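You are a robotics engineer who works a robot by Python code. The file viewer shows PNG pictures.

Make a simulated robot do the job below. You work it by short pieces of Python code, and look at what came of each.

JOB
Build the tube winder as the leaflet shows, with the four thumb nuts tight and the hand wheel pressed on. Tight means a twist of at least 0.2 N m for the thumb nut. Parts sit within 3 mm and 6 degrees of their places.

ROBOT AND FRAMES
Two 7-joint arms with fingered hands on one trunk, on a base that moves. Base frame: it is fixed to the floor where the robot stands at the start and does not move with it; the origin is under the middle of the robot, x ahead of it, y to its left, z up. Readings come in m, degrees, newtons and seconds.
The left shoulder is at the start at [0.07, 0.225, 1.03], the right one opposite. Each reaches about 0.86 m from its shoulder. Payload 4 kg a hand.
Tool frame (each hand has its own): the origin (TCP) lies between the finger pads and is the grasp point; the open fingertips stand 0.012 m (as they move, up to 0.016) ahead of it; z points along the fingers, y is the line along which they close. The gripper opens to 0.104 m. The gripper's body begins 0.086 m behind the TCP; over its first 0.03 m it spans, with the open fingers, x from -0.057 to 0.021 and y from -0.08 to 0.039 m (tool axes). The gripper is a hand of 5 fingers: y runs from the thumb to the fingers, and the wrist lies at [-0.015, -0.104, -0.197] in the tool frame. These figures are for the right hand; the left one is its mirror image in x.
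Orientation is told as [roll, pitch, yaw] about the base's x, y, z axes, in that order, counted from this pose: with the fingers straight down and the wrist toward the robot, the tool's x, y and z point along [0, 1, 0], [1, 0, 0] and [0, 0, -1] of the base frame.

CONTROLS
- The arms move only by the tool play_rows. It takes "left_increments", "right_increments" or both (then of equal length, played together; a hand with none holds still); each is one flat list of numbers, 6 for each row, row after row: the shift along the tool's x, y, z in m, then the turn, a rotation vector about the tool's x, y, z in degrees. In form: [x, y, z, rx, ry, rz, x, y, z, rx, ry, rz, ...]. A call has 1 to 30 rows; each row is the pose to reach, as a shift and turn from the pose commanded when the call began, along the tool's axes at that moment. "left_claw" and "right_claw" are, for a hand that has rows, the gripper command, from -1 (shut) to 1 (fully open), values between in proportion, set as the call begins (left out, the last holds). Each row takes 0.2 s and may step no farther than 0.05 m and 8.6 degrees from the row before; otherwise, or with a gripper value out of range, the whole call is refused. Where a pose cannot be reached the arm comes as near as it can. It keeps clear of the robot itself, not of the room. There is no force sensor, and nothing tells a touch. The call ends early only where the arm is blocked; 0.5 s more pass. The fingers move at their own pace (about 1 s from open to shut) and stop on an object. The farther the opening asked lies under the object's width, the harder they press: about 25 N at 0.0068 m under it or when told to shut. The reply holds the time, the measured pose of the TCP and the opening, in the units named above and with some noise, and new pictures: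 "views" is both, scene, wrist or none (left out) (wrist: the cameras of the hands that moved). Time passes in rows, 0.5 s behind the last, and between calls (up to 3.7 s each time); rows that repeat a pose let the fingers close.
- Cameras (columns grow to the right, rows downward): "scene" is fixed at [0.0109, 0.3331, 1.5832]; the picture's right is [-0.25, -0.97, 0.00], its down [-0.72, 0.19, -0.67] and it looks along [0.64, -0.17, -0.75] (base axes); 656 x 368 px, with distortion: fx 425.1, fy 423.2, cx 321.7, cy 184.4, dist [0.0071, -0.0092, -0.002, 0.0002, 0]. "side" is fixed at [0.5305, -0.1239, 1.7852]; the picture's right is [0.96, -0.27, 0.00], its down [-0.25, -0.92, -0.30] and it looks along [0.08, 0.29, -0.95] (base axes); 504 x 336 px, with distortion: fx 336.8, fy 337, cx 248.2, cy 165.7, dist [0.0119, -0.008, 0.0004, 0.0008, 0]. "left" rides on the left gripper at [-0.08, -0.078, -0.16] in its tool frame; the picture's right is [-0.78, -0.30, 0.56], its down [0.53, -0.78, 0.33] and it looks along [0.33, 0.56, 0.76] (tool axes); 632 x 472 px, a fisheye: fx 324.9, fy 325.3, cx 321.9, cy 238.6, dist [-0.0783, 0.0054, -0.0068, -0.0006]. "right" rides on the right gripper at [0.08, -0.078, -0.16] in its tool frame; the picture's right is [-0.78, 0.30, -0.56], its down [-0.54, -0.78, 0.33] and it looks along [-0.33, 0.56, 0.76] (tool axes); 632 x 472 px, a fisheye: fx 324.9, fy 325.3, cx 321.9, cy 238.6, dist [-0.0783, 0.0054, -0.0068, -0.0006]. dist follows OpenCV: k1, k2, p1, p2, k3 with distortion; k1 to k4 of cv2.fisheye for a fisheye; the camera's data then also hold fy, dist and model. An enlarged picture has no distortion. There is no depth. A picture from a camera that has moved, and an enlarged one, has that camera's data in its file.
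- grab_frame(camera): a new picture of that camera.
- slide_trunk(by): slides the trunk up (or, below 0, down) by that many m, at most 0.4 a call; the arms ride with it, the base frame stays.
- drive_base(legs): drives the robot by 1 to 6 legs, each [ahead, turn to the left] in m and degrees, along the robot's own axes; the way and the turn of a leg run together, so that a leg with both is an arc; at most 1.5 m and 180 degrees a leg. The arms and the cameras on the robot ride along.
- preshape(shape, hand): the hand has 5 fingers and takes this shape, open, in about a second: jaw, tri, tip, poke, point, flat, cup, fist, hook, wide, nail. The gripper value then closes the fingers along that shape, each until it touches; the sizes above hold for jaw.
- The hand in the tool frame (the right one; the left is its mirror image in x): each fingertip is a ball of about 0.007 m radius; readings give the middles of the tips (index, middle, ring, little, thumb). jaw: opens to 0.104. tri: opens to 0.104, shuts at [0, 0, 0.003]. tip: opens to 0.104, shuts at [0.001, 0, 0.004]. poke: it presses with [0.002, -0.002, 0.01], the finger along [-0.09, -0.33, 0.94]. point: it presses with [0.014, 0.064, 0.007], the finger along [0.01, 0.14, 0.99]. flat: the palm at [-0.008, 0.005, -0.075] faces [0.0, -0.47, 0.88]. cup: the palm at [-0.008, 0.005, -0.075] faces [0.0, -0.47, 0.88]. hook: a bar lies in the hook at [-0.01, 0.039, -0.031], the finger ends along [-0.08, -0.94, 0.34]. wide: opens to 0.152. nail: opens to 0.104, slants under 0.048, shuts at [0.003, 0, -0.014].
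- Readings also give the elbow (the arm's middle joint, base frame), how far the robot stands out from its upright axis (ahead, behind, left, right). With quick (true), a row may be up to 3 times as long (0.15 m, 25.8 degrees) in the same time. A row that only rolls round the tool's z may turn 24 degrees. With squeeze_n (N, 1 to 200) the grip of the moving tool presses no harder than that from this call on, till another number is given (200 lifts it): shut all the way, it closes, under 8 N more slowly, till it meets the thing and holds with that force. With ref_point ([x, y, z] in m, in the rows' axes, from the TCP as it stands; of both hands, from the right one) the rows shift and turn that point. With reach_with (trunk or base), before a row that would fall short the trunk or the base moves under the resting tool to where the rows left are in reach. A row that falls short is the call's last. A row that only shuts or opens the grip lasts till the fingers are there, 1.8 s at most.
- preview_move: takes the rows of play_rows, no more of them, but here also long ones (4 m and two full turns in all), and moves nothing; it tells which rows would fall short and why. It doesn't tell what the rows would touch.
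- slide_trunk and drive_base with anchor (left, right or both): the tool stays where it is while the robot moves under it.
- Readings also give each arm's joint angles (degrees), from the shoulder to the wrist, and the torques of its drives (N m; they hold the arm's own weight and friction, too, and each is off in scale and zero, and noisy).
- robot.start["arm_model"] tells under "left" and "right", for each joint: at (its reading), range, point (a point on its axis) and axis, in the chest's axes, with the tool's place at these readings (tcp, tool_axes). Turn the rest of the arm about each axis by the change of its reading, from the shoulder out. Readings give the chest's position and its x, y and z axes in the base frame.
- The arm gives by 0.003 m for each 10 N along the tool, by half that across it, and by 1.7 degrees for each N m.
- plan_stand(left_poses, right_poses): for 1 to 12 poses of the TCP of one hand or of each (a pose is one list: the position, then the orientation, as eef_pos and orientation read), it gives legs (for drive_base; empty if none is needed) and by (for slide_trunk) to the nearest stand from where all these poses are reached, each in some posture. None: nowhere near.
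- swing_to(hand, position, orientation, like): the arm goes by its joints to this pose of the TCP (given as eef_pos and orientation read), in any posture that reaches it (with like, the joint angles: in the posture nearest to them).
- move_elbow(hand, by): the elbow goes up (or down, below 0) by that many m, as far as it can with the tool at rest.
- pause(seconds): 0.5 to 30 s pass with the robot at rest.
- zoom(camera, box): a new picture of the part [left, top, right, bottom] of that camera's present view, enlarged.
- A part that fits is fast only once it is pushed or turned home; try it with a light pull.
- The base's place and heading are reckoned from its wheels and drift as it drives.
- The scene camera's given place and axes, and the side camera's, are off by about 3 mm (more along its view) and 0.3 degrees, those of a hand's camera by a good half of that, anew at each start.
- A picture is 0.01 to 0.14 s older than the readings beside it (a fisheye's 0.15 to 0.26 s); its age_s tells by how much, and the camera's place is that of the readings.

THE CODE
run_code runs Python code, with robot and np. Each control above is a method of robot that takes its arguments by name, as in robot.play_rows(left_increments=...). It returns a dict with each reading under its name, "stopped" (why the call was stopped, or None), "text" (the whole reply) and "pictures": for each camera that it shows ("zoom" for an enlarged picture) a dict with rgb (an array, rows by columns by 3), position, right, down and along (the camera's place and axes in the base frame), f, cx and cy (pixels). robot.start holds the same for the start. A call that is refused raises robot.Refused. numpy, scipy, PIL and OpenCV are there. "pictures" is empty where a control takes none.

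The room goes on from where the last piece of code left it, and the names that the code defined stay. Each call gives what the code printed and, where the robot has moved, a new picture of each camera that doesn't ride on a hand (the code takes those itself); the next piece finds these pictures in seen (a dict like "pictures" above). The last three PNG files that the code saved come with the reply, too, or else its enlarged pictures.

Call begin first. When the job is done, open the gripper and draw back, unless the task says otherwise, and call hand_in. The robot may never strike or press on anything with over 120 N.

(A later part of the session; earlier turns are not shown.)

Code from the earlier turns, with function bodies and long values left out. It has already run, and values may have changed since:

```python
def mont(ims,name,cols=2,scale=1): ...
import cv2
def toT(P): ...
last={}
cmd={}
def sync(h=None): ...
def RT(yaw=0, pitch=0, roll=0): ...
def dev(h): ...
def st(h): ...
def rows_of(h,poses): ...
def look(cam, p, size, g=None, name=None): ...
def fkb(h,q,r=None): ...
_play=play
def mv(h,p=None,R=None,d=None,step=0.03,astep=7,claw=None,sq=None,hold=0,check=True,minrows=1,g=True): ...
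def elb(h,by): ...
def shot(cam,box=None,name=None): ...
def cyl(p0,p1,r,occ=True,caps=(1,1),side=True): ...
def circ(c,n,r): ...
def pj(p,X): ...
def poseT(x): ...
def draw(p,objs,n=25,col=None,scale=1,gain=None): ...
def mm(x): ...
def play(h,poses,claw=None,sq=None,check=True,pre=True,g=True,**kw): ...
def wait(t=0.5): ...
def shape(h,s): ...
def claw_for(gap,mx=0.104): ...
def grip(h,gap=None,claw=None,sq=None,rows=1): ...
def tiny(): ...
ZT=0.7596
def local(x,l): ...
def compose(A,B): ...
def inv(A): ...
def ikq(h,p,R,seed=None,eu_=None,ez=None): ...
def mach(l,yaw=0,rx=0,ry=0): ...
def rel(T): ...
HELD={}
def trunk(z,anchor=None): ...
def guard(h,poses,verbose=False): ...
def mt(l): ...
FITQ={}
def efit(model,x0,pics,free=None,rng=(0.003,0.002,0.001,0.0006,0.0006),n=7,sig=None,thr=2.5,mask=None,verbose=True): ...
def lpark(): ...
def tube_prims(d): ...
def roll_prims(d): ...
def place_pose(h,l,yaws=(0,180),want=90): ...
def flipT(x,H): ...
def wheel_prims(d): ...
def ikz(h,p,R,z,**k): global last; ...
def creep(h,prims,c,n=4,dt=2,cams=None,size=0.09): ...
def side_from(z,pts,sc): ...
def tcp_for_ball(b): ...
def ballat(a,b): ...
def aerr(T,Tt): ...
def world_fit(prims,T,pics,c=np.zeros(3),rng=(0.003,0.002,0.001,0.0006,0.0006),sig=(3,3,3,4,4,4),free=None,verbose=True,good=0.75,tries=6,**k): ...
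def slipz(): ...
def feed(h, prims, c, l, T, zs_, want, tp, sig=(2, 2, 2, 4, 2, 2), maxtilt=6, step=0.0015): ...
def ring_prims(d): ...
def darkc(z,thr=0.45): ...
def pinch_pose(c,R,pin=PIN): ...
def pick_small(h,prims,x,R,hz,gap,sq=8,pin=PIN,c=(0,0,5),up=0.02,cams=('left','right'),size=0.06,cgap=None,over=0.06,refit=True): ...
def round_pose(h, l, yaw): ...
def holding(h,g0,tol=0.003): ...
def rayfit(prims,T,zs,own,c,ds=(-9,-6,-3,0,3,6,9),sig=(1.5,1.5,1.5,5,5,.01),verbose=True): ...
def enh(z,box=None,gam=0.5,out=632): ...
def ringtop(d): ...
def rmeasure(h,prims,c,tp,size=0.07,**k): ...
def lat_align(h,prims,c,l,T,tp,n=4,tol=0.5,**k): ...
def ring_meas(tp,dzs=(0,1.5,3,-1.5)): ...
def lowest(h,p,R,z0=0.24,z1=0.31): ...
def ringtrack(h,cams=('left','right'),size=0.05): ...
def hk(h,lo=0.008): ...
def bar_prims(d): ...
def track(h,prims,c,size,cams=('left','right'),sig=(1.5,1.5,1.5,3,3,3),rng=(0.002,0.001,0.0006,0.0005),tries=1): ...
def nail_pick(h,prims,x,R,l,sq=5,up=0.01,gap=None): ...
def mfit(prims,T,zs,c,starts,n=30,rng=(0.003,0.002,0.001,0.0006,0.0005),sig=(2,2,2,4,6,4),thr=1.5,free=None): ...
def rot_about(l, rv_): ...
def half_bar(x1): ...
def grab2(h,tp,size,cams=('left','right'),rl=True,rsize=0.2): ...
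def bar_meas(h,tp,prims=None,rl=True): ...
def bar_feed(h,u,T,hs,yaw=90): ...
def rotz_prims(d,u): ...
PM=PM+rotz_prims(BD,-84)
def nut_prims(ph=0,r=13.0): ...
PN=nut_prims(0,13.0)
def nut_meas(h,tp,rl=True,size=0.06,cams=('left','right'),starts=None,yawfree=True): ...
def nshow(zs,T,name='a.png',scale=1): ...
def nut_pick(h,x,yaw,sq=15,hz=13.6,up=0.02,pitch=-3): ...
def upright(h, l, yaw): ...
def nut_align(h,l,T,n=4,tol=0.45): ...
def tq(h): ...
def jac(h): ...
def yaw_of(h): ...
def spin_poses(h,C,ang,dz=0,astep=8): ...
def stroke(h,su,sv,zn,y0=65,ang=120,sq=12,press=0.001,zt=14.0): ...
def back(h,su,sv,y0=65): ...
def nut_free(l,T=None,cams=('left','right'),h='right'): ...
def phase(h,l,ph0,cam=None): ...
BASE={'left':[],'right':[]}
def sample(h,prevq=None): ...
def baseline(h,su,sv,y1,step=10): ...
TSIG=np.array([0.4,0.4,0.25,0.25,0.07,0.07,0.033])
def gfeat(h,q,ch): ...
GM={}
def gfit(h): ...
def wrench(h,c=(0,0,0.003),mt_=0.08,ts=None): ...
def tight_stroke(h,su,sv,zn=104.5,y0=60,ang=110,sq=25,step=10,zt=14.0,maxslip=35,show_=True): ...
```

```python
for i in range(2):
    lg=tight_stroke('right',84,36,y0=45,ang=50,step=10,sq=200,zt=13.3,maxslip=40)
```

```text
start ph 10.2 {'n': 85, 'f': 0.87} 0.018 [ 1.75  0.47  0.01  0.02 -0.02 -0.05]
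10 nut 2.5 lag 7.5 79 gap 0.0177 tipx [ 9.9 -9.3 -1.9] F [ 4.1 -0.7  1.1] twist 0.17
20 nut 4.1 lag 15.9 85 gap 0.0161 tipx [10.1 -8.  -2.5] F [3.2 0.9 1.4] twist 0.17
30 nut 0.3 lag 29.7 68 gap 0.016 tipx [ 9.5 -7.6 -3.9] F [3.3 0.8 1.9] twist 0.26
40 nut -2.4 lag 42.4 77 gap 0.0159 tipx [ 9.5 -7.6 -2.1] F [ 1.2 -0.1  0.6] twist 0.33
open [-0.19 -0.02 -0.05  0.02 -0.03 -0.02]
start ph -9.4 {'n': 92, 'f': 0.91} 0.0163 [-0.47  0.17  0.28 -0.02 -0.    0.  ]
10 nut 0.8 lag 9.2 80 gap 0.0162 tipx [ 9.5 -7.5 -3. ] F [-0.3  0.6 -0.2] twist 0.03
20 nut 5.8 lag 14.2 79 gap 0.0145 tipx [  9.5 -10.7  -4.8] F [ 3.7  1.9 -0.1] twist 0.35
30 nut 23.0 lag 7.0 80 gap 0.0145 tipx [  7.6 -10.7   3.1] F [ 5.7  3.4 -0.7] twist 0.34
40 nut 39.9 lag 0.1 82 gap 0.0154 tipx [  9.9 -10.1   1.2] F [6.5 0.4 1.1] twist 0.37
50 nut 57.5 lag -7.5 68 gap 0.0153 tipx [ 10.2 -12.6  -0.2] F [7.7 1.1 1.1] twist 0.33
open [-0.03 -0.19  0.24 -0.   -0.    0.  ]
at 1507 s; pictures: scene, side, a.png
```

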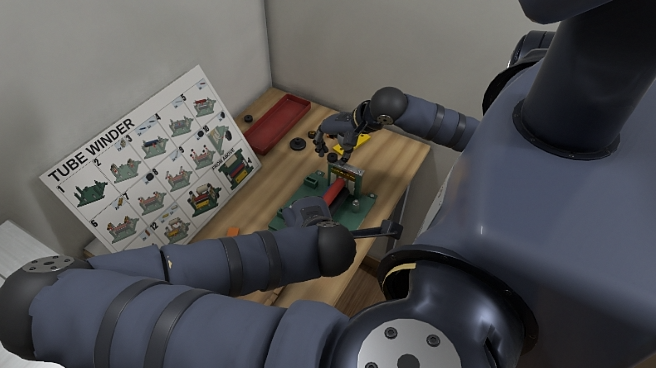

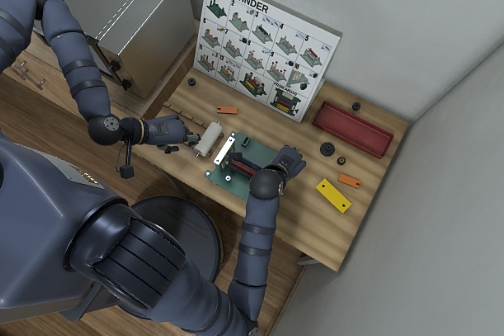

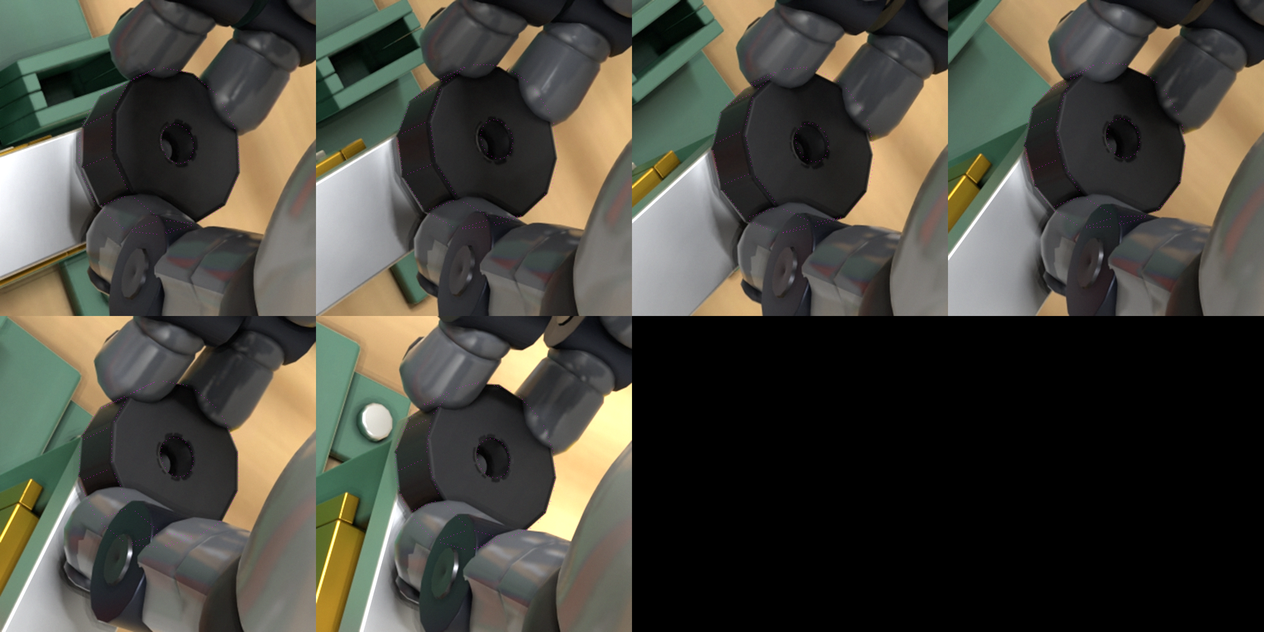

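```python
def topview(z,l,half=18,px=360):
    g=np.linspace(-half,half,px); X,Y=np.meshgrid(g,-g); P,R=mach(l); W=P+np.c_[X.ravel(),Y.ravel(),0*X.ravel()]/1000@R.T
    q=pj(z,W).astype(np.float32); im=cv2.remap(z['rgb'],q[:,0].reshape(px,px),q[:,1].reshape(px,px),cv2.INTER_LINEAR)
    return (255*(im/255.)**0.5).astype(np.uint8)
ims=[]
back('right',84,36,60)
for i in range(3):
    zn,zs=nut_free([84,36,104.3]); ims.append(topview(zs[1],[84,36,118.3]))
    if i==2: break
    C=mach([84,36,0])[0]; _play('right',[cmd['right']]*3,claw=-1,sq=200,pre=False); out=[]
    for k in range(4): _play('right',spin_poses('right',C,-6,astep=6),pre=False); out.append(round(-wrench('right')[0][5],2))
    print('twist',out); _play('right',[cmd['right']],claw=claw_for(0.037),pre=False); back('right',84,36,60)
mont(ims,'b.png',cols=3)
```

```text
elbow [0.561 0.203 1.052] [] None
nut left [ 83.8  36.2 104.3] ph 6.4 {'n': 101, 'f': 0.89}
nut right [ 84.1  36.2 106.4] ph 10.6 {'n': 95, 'f': 0.79}
twist [np.float64(0.04), np.float64(0.13), np.float64(0.2), np.float64(0.32)]
nut left [ 83.9  36.1 104.1] ph 5.9 {'n': 102, 'f': 0.86}
nut right [ 84.2  36.2 106.5] ph 25.7 {'n': 90, 'f': 0.86}
twist [np.float64(0.12), np.float64(0.16), np.float64(0.18), np.float64(0.27)]
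nut left [ 83.6  36.5 104.7] ph 4.6 {'n': 72, 'f': 0.71}
nut right [ 84.2  36.3 106.5] ph 9.9 {'n': 100, 'f': 0.82}
at 1529 s; pictures: scene, side, a.png, b.png
```

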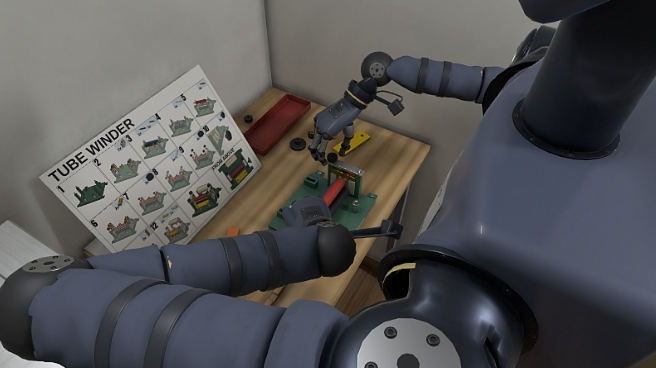

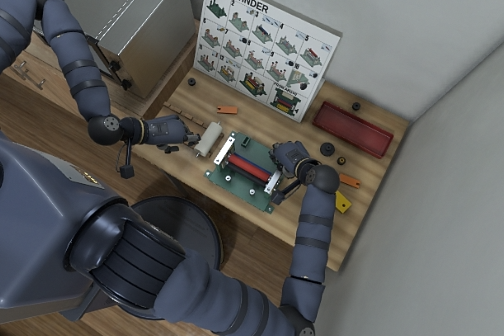

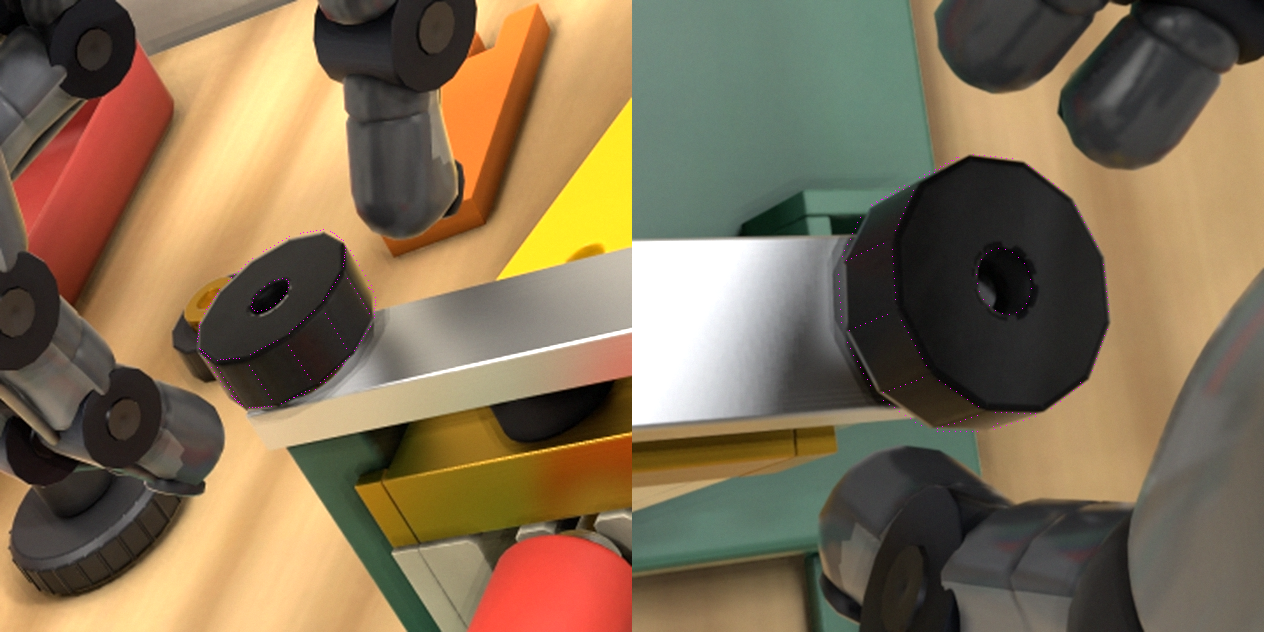

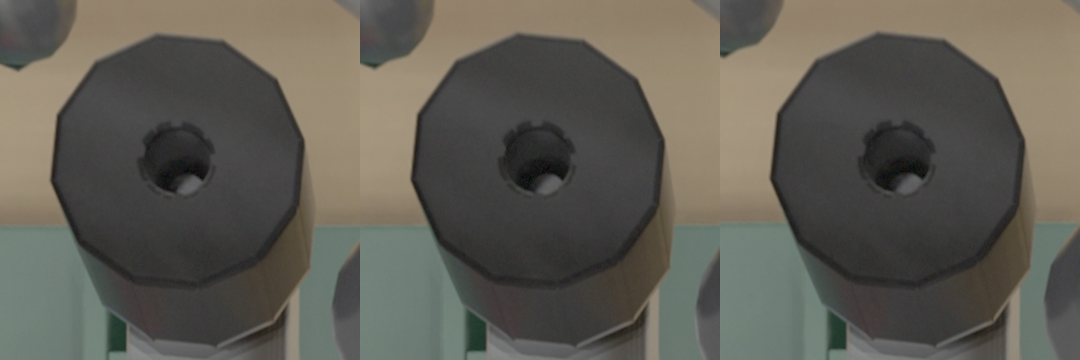

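```python
PM=PM+[cyl([0.084,0.036,0.1083],[0.084,0.036,0.1183],0.0126,caps=(0,0),side=False)]
mv('right',d=[0,0,0.04],step=0.01); mv('right',p=[0.38,0.50,0.93],R=RT(45,-12))
trunk(1.30,'both'); sync()
shape('left','tri'); grip('left',0.04)
mv('left',p=[0.06,0.58,0.92],R=RT(-10,-5)); mv('left',p=[-0.015,0.70,0.85],R=RT(15,-3)); wait()
N4=np.array([-24,723,ZT*1000,0.]); zz=[look('left',local(N4,[0,0,8]),0.07)]
def nut_find(x,zz,rng=(0.005,0.003,0.002,0.001,0.0006)):
    best=None
    x=efit(lambda x,p:([cyl([0,0,0.004],[0,0,0.014],0.0128),circ([0,0,0.014],[0,0,1],0.0032)],poseT(mm(x))),x,zz,free=[0,1],rng=rng,n=14,thr=1.2,verbose=False)
    for ph in(0,7.5,15,22.5):
        y=efit(lambda x,p:(PN,poseT(mm(x))),np.r_[x[:3],ph],zz,free=[0,1,3],rng=(0.001,0.0006,0.0005),n=5,thr=1.2,sig=[2,2,1,8],verbose=False)
        if best is None or FITQ['n']>best[0]: best=(FITQ['n'],y)
    print('nut',np.round(best[1],1),best[0]); return best[1]
N4=nut_find(N4,zz); mont([draw(zz[0],[(PN,poseT(mm(N4)))],n=8,gain=2),shot('left')],'a.png'); print(st('left'))
```

```text
elbow [0.55 0.23 1.04] [] None
trunk 1.2989 [] None
tri 0.0958 [[-0.0081, 0.0588, 0.0026], [0.0093, 0.0543, 0.004], [0.025, -0.0068, -0.0549], [0.0367, -0.0078, -0.0623], [-0.0015, -0.0579, 0.0027]] []
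gap 0.0397 [[-0.0084, 0.0268, 0.0041], [0.0085, 0.026, 0.0043], [0.025, -0.0068, -0.0549], [0.0367, -0.0078, -0.0623], [0.0, -0.0286, 0.0031]]
nut [-23.7 725.7 759.6  -0.6] 112
l T=[-0.0148  0.6994  0.8496] o=[ 0.  -2.9 15.2] dev=[ 0.2 -0.6 -0.4] [-0.1 -0.   0.2] gap=0.0394 q=[71.5, 26.5, -113.4, 95.9, 25.4, -71.7, 112.5] elb=[-0.26  0.52  1.2 ]
at 1541 s; pictures: scene, side, a.png
```

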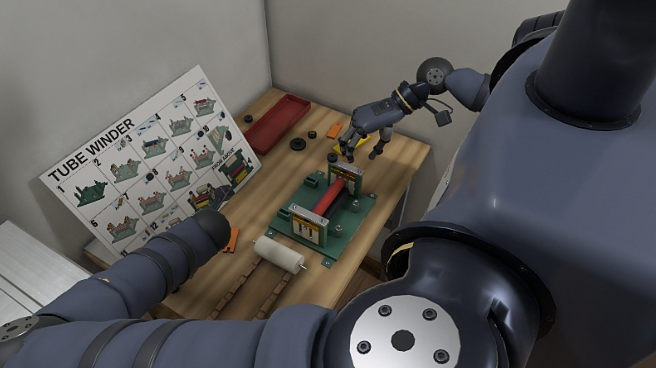

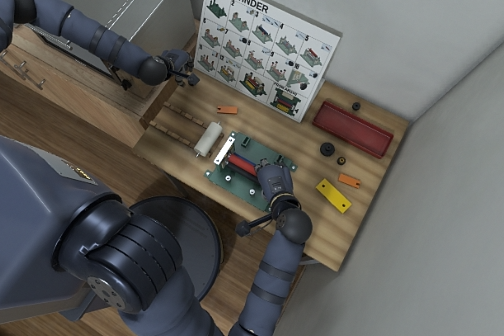

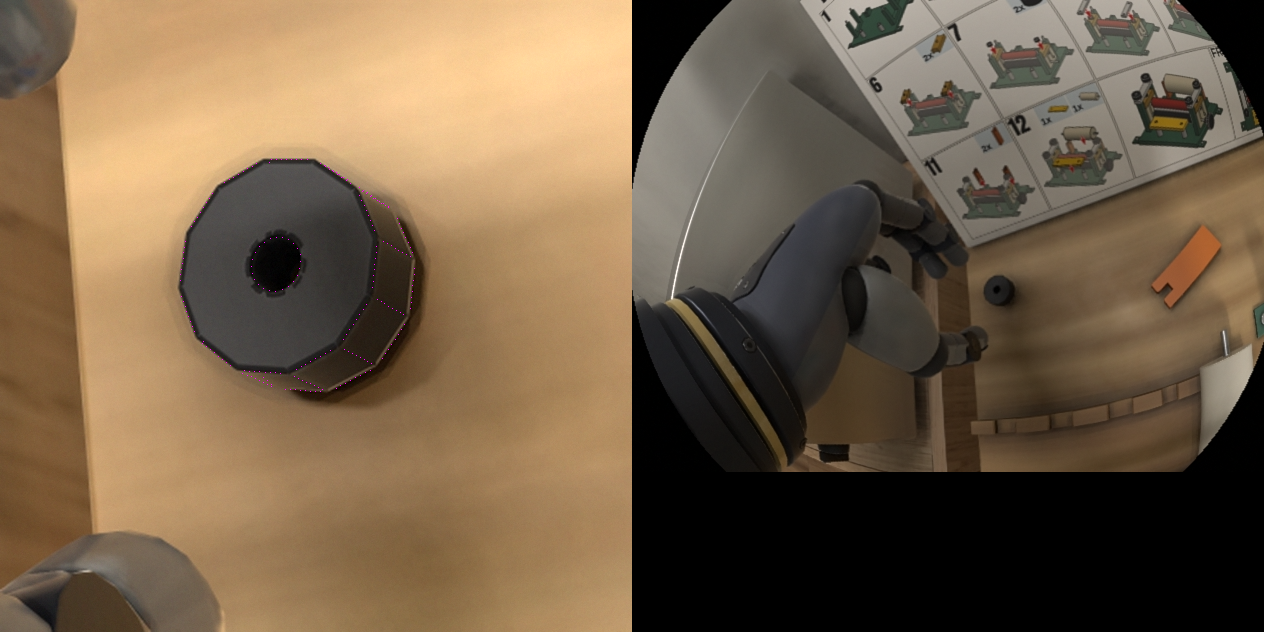

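```python
L11=shot('left',[290,120,400,230]); L12=shot('left',[385,85,495,195]); LF=shot('left',[490,50,600,160]); ZF2=look('left',[0.133,0.712,0.765],0.09)
mont([L11,L12,LF,ZF2],'b.png')
T,zs=nut_pick('left',N4,14.4,hz=13.2); nshow(zs,T); print(last['left_fingertips'],st('left'))
```

```text
GUARD ('fore', 'oven', array([-0.13 ,  0.554,  1.111])) ('fore', 'oven', array([-0.125,  0.563,  1.072]))
Traceback (most recent call last):
  File "code188", line 4, in <module>
    T,zs=nut_pick('left',N4,14.4,hz=13.2); nshow(zs,T); print(last['left_fingertips'],st('left'))
         ~~~~~~~~^^^^^^^^^^^^^^^^^^^^^^^^
  File "code172", line 11, in nut_pick
    mv(h,p=p+[0,0,0.016],R=R,step=0.012); fine(h,p+[0,0,0.016],R,n=3,tol=0.7,atol=0.5)
    ~~^^^^^^^^^^^^^^^^^^^^^^^^^^^^^^^^^^
  File "code17", line 32, in mv
    return play(h,ps,claw,sq,check,g=g)
  File "code24", line 8, in play
    if m: print('GUARD',m[0],m[-1]); raise Stop('guard')
                                     ^^^^^^^^^^^^^^^^^^^
Stop: guard
at 1541 s; pictures: b.png
```

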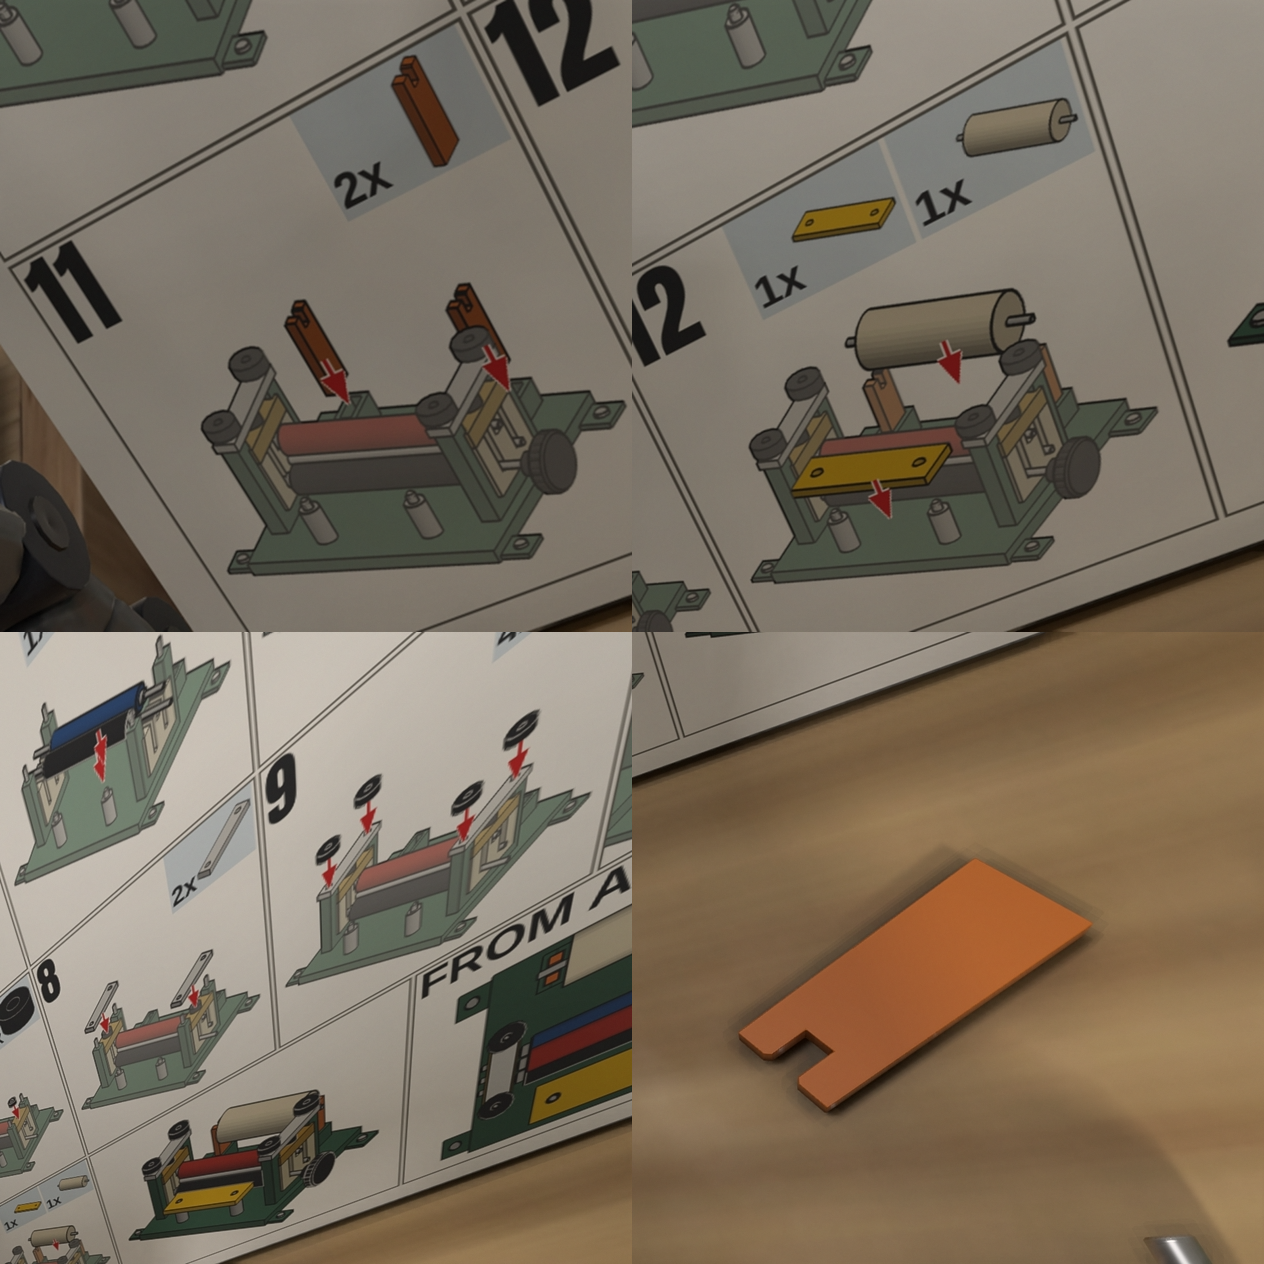

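```python
def ovd(e,w):
    out=9
    for t in np.linspace(0,1,11):
        p=e+(w-e)*t; out=min(out,np.linalg.norm(np.maximum(0,np.maximum(np.array([-0.8,0.555,0.7])-p,p-np.array([-0.128,0.95,1.015])))))
    return round(out,3)
for yaw in(14.4,44.4):
    for ez in(1.2,1.12,1.05,1.0,0.97):
        q=ikq('left',local(N4,[0,0,13]),RT(yaw,-3),ez=ez); P,R,pts,_=fkb('left',q); print('   ',yaw,ez,'oven dist',ovd(toT(pts[3]),toT(pts[5])))
tiny()
```

```text
ik [  75.   15. -134.   78.   29.  -55.  126.] err 0.0 elbow [-0.2   0.54  1.2 ]
    14.4 1.2 oven dist 0.06
ik [  56.   24. -101.   78.   15.  -63.  103.] err 0.0 elbow [-0.25  0.49  1.12]
    14.4 1.12 oven dist 0.026
ik [ 37.  23. -70.  78.   2. -66.  82.] err 0.0 elbow [-0.24  0.42  1.05]
    14.4 1.05 oven dist 0.031
ik [ 22.  14. -45.  78. -10. -64.  63.] err 0.0 elbow [-0.2   0.37  1.  ]
    14.4 1.0 oven dist 0.059
ik [ 14.   3. -26.  78. -19. -61.  48.] err 0.0 elbow [-0.14  0.33  0.98]
    14.4 0.97 oven dist 0.083
ik [  75.    4. -137.   68.   53.  -66.  140.] err 0.0 elbow [-0.14  0.55  1.2 ]
    44.4 1.2 oven dist 0.105
ik [  58.   14. -102.   68.   27.  -80.  123.] err 0.0 elbow [-0.19  0.5   1.12]
    44.4 1.12 oven dist 0.054
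ik [ 40.  13. -71.  68.   3. -85. 105.] err 0.0 elbow [-0.19  0.45  1.05]
    44.4 1.05 oven dist 0.049
ik [ 25.   3. -41.  68. -21. -82.  87.] err 0.0 elbow [-0.14  0.39  1.01]
    44.4 1.0 oven dist 0.094
ik [ 20.  -5. -27.  68. -34. -77.  78.] err 0.0 elbow [-0.1   0.36  1.  ]
    44.4 0.97 oven dist 0.118
at 1541 s; pictures: a.png
```

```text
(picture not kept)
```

```python
mv('left',p=[-0.018,0.715,0.85],R=RT(44.4,-3)); elb('left',0.06); print(st('left'))
T,zs=nut_pick('left',N4,44.4,hz=13.2); nshow(zs,T); print(last['left_fingertips'],st('left'))
```

```text
GUARD ('fore', 'oven', array([-0.111,  0.56 ,  1.113])) ('fore', 'oven', array([-0.101,  0.564,  1.111]))
Traceback (most recent call last):
  File "code190", line 2, in <module>
    mv('left',p=[-0.018,0.715,0.85],R=RT(44.4,-3)); elb('left',0.06); print(st('left'))
    ~~^^^^^^^^^^^^^^^^^^^^^^^^^^^^^^^^^^^^^^^^^^^^
  File "code17", line 32, in mv
    return play(h,ps,claw,sq,check,g=g)
  File "code24", line 8, in play
    if m: print('GUARD',m[0],m[-1]); raise Stop('guard')
                                     ^^^^^^^^^^^^^^^^^^^
Stop: guard
at 1541 s; pictures: none, as the robot has not moved
```

```python
elb('left',0.08); mv('left',p=[-0.018,0.715,0.85],R=RT(44.4,-3)); elb('left',0.05); print(st('left'))
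T,zs=nut_pick('left',N4,44.4,hz=13.2); nshow(zs,T); print(last['left_fingertips'],st('left'))
```

```text
elbow [-0.202  0.556  1.274] [] None
elbow [-0.154  0.559  1.264] [] None
l T=[-0.0184  0.7148  0.849 ] o=[-0.1 -3.1 44.4] dev=[-0.4 -0.2 -1. ] [ 0.1 -0.  -0. ] gap=0.0394 q=[86.7, 6.9, -135.8, 83.6, 57.2, -71.9, 142.5] elb=[-0.15  0.56  1.26]
fine l [-0.0237  0.7257  0.7888] [-1.1  0.3  1.5] [0.12 0.09 0.41]
GUARD ('fore', 'oven', array([-0.062,  0.585,  1.077])) ('fore', 'oven', array([-0.06 ,  0.583,  1.067]))
Traceback (most recent call last):
  File "code191", line 3, in <module>
    T,zs=nut_pick('left',N4,44.4,hz=13.2); nshow(zs,T); print(last['left_fingertips'],st('left'))
         ~~~~~~~~^^^^^^^^^^^^^^^^^^^^^^^^
  File "code172", line 12, in nut_pick
    mv(h,p=p,step=0.004); wait(); a=shot(h); e=(toT(a['tool'][0])-p)*1000; print('down',np.round(e,1))
    ~~^^^^^^^^^^^^^^^^^^
  File "code17", line 32, in mv
    return play(h,ps,claw,sq,check,g=g)
  File "code24", line 8, in play
    if m: print('GUARD',m[0],m[-1]); raise Stop('guard')
                                     ^^^^^^^^^^^^^^^^^^^
Stop: guard
at 1550 s; pictures: scene, side
```

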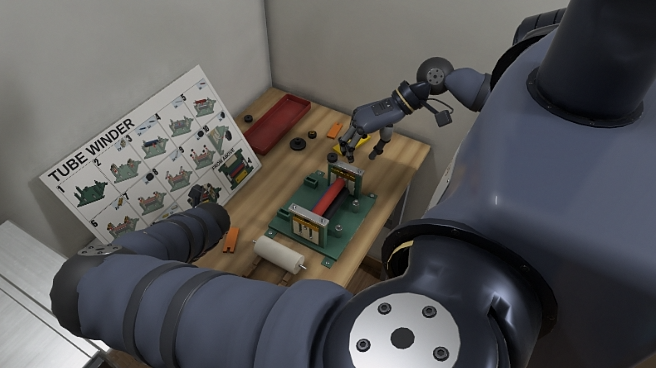

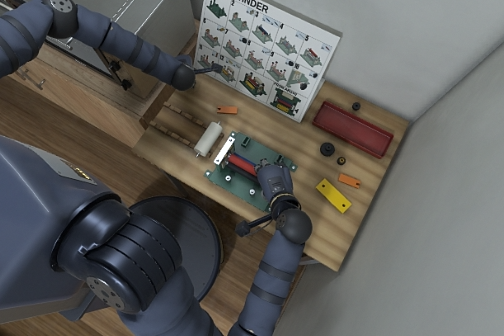

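```python
elb('left',0.05); P,R,pts,_=fkb('left',np.array(last['left_joint angles'],float)); print(ovd(toT(pts[3]),toT(pts[5])),st('left'))
T,zs=nut_pick('left',N4,44.4,hz=13.2); nshow(zs,T); print(last['left_fingertips'],st('left'))
```

```text
elbow [-0.131  0.554  1.224] [] None
0.121 l T=[-0.0253  0.7258  0.7901] o=[-0.1 -3.2 44.8] dev=[-1.6  0.   1.3] [0.2 0.1 0.4] gap=0.0394 q=[80.0, 2.6, -141.4, 71.7, 57.5, -64.7, 142.8] elb=[-0.13  0.55  1.22]
fine l [-0.0237  0.7257  0.7888] [-0.1 -0.   0.1] [ 0.07  0.1  -0.11]
down [0.7 0.3 0.8]
gap 0.0131 [[-0.0081, 0.0102, 0.0056], [0.008, 0.0128, 0.0032], [0.0253, -0.0072, -0.0611], [0.0368, -0.007, -0.0671], [0.0007, -0.0201, 0.0026]]
GUARD ('fore', 'oven', array([-0.055,  0.587,  1.078])) ('fore', 'oven', array([-0.056,  0.588,  1.083]))
Traceback (most recent call last):
  File "code192", line 3, in <module>
    T,zs=nut_pick('left',N4,44.4,hz=13.2); nshow(zs,T); print(last['left_fingertips'],st('left'))
         ~~~~~~~~^^^^^^^^^^^^^^^^^^^^^^^^
  File "code172", line 15, in nut_pick
    grip(h,claw=-1,sq=sq,rows=3); mv(h,d=[0,0,up],step=0.005); wait()
                                  ~~^^^^^^^^^^^^^^^^^^^^^^^^^
  File "code17", line 32, in mv
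    return play(h,ps,claw,sq,check,g=g)
  File "code24", line 8, in play
    if m: print('GUARD',m[0],m[-1]); raise Stop('guard')
                                     ^^^^^^^^^^^^^^^^^^^
Stop: guard
at 1559 s; pictures: scene, side
```

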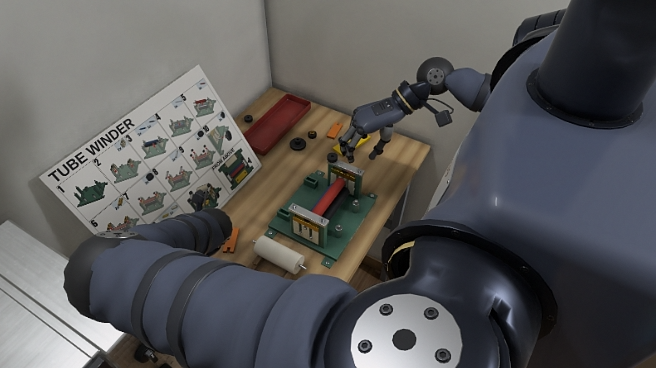

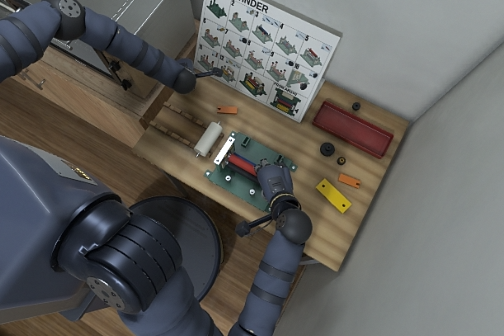

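```python
a=shot('left'); HELD['left']=compose(inv(a['tool']),poseT(mm(N4)))
mv('left',d=[0.003,0,0.01],step=0.004,g=False)
P,Rr=compose(cmd['left'],HELD['left']); T,zs=nut_meas('left',toT(P)+[0,0,0.009],rl=False,starts=[[0]*6,[0,0,0,0,0,10],[0,0,0,0,0,-10],[2,-2,0,0,0,0],[2,-2,0,0,0,15]]); nshow(zs,T); print(last['left_fingertips'])
```

```text
[-331.3  178.2    9.2] tilt [0.8 1.2] ph 3.8 {'n': 112, 'f': 0.75} [ 2.1 -3.4 13.3] 0.0137
[[-0.0081, 0.0102, 0.0056], [0.0085, 0.0121, 0.0033], [0.0251, -0.0045, -0.0671], [0.0369, -0.006, -0.0706], [0.0007, -0.0201, 0.0026]]
at 1561 s; pictures: scene, side, a.png
```

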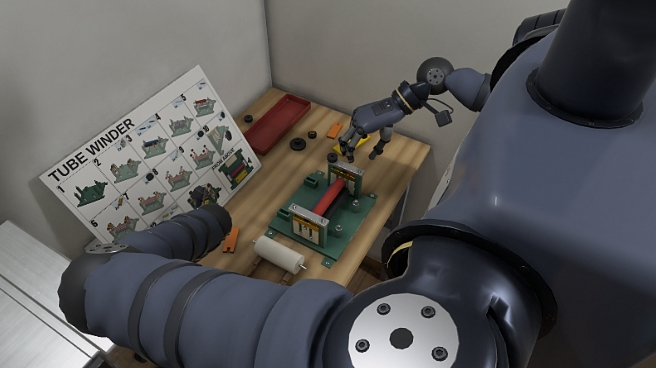

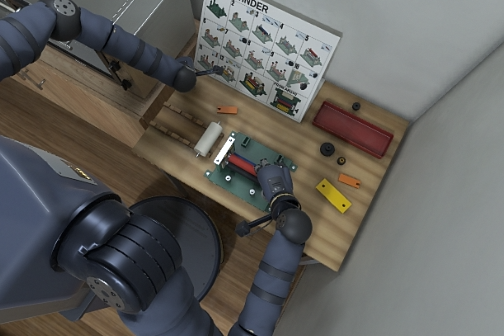

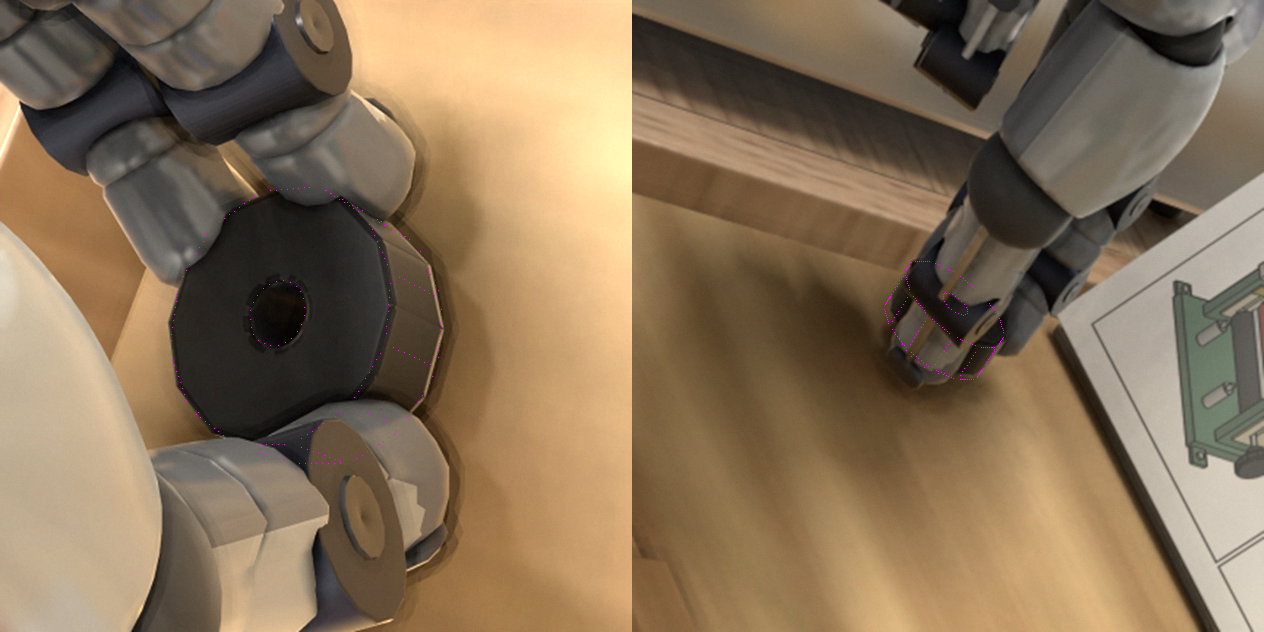

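```python
g0=last['left_finger_gap']
mv('left',d=[0.03,-0.02,0.05],step=0.01,g=False); holding('left',g0)
mv('right',p=[0.42,0.50,0.93],R=RT(55,-12))
p1,R1=upright('left',[-84,36,135],-20)
mv('left',p=[0.10,0.66,p1[2]],R=RT(15,-3),step=0.015); mv('left',p=p1,R=R1,step=0.015); holding('left',g0)
T,zs=nut_meas('left',mt([-84,36,138]),size=0.07)
T,zs=nut_align('left',np.array([-84,36,115.5]),T); nshow(zs,T); print(st('left'))
```

```text
[-83.3  36.8 136.2] tilt [-1.   1.1] ph -46.3 {'n': 144, 'f': 0.91} [ 1.9 -3.5 12.5] 0.0134
[-83.8  36.1 115.4] tilt [-0.2 -0.6] ph -49.5 {'n': 140, 'f': 0.92} [ 1.8 -3.6 12.9] 0.0134
l T=[0.2284 0.5826 0.8882] o=[ -0.1  -4.3 -20.1] dev=[0.2 1.4 0.4] [ 0.2 -0.1 -0. ] gap=0.0134 q=[73.0, -0.9, -115.0, 97.3, 24.8, -72.4, 102.4] elb=[-0.11  0.54  1.2 ]
at 1571 s; pictures: scene, side, a.png
```

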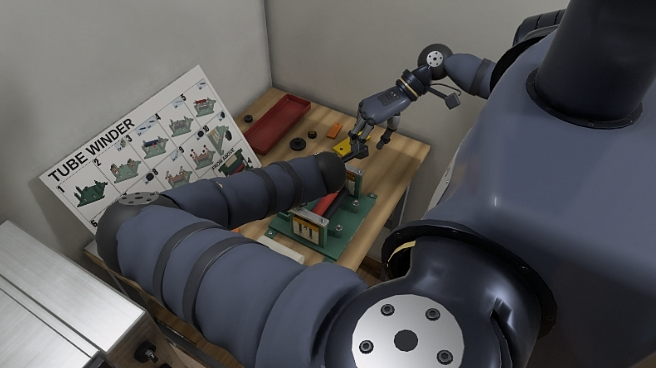

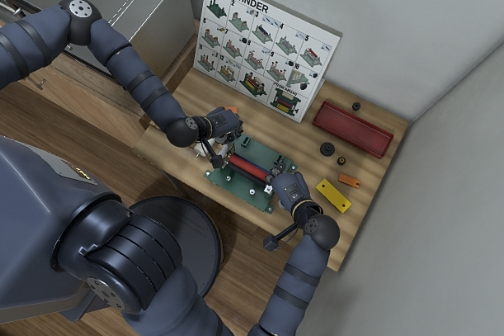

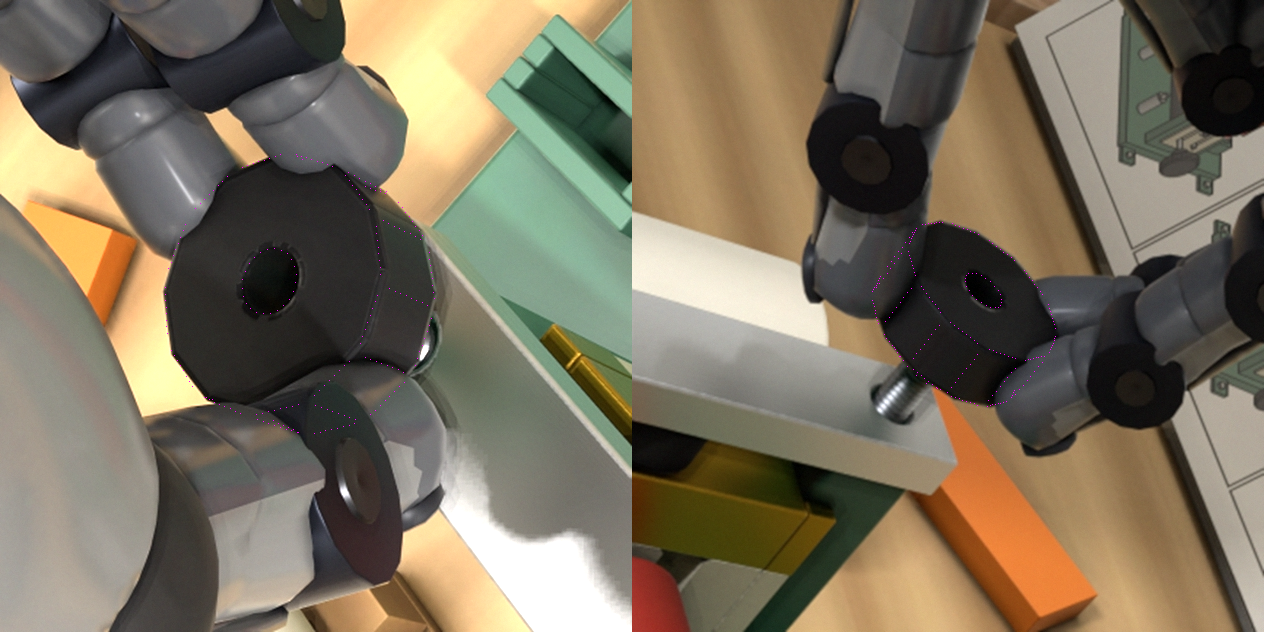

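```python
def nut_seat(h,su,sv,T):
    S=np.array([su,sv],float); zt=HELD[h][0][2]*1000
    for i in range(9):
        e=rel(T)[:2]-S; lat=np.clip(-e,-1,1)*(0.6 if rel(T)[2]>111.5 else 0.0)
        mv(h,d=np.r_[lat,-1.5]/1000); T,zs=nut_meas(h,mt([su,sv,rel(T)[2]+6]),starts=[[0]*6]); zc=(cmd[h][0][2]-mt([0,0,0])[2])*1000-zt
        print('   cmd nut z',round(zc,1),'dev',np.round(dev(h)[0],1))
        if rel(T)[2]-zc>2.0 or zc<106.8: break
    return T,zs
T,zs=nut_seat('left',-84,36,T); nshow(zs,T)
```

```text
[-83.5  36.  114.4] tilt [-0.1 -0.4] ph -46.4 {'n': 138, 'f': 0.92} [ 1.6 -3.7 12.5] 0.0134
   cmd nut z 113.4 dev [ 1.2  1.9 -1.4]
[-84.3  36.5 112.1] tilt [-0.7 -0.4] ph -46.3 {'n': 140, 'f': 0.92} [ 1.6 -3.6 13.1] 0.0134
   cmd nut z 111.9 dev [0.1 2.2 0.5]
[-84.   35.9 110.1] tilt [-0.8 -1. ] ph -47.2 {'n': 138, 'f': 0.95} [ 1.5 -3.5 12.7] 0.0131
   cmd nut z 110.4 dev [-0.2  1.7 -1.1]
[-83.8  36.2 108.4] tilt [-1.2  0.6] ph -47.5 {'n': 145, 'f': 0.96} [ 1.6 -3.1 13.2] 0.0119
   cmd nut z 108.9 dev [-0.6  1.6 -0.8]
[-83.7  36.1 108.4] tilt [-1.2  0.8] ph -49.4 {'n': 141, 'f': 0.95} [ 1.3 -2.9 13. ] 0.0116
   cmd nut z 107.4 dev [-0.6  1.6  0.5]
[-83.8  36.2 108.3] tilt [-1.4  0.3] ph -48.4 {'n': 137, 'f': 0.94} [ 1.5 -2.8 12.8] 0.0123
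   cmd nut z 105.9 dev [-0.4  1.4  1.6]
at 1577 s; pictures: scene, side, a.png
```

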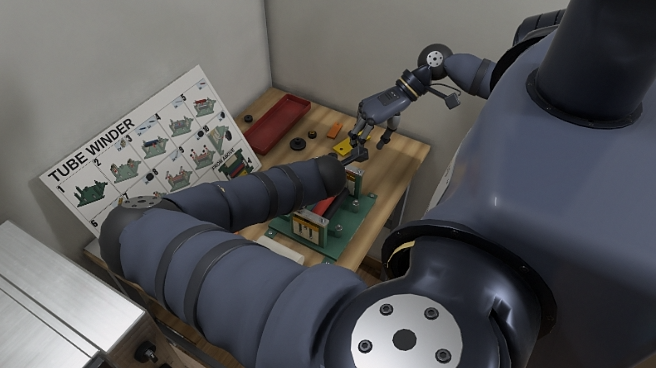

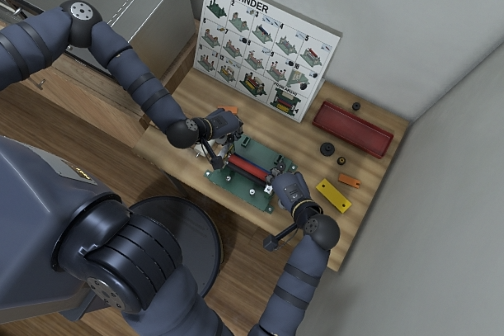

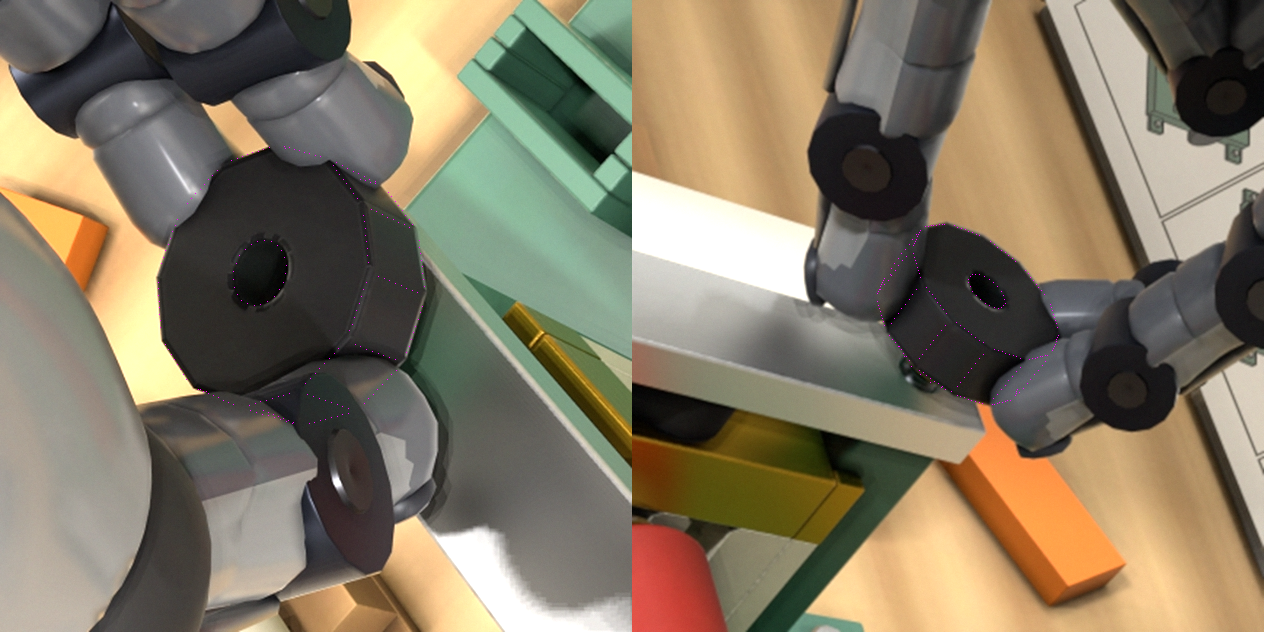

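```python
mv('left',d=[0,0,0.0007]); C=compose(cmd['left'],HELD['left'])[0]
play('left',spin_poses('left',C,-80,-0.0002)); print(st('left'))
grip('left',0.037,rows=2)
C=mach([-84,36,0])[0]; mv('left',p=[*toT(C)[:2],mt([0,0,122])[2]],R=RT(-100,-3))
ps=spin_poses('left',C,130); print(guard('left',ps),robot.preview_move(left_increments=rows_of('left',ps))['text'][:100])
baseline('left',-84,36,30); print(st('left'))
for i in range(3): stroke('left',-84,36,107.7,y0=30,ang=130)
print(st('left')); baseline('left',-84,36,-20); zn,zs=nut_free([-84,36,107],h='left')
```

```text
l T=[0.2284 0.5804 0.8802] o=[ -0.   -4.4 -99.9] dev=[0.8 2.6 0.9] [ 0.  -0.3  0.2] gap=0.0127 q=[96.7, -9.0, -146.1, 81.9, 34.3, 15.3, 60.7] elb=[-0.06  0.55  1.31]
gap 0.0361 [[-0.0088, 0.026, 0.0041], [0.009, 0.0256, 0.0036], [0.0258, -0.0058, -0.0557], [0.0372, -0.0079, -0.0632], [0.001, -0.0268, 0.003]]
[] every row is in reach
left fingertips at the last pose, as now bent (base frame): [[0.59, 0.266, 0.8
l T=[0.2249 0.5813 0.883 ] o=[-0.2 -2.8 30.3] dev=[-1.3  0.9  1. ] [-0.1 -0.3  0.3] gap=0.0361 q=[46.2, -12.3, -87.0, 78.4, 9.2, -110.6, 112.5] elb=[-0.04  0.46  1.07]
stroke gap 0.0203 0.0199 dev [ 0.2  1.6 -0.3] 0.1 tq [ 0.55 -0.19  0.02] tipx -0.0092 0.008 0.0002
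stroke gap 0.0177 0.0161 dev [0.4 1.6 1.3] 0.3 tq [0.23 0.34 0.08] tipx -0.0084 0.0089 -0.0002
stroke gap 0.0151 0.0151 dev [0.4 1.1 1. ] 0.1 tq [-0.21  0.35 -0.04] tipx -0.0088 0.0081 0.001
l T=[0.2253 0.5813 0.8795] o=[  0.1  -3.4 -99.7] dev=[-0.9  0.9 -0.8] [ 0.  -0.4  0.3] gap=0.0381 q=[74.2, 8.7, -110.0, 81.6, 102.3, -30.1, -38.2] elb=[-0.16  0.54  1.2 ]
nut left [-83.8  36.1 107.3] ph 12.9 {'n': 126, 'f': 0.97}
nut right [-83.9  36.2 107. ] ph 7.2 {'n': 108, 'f': 0.91}
at 1630 s; pictures: scene, side, a.png
```

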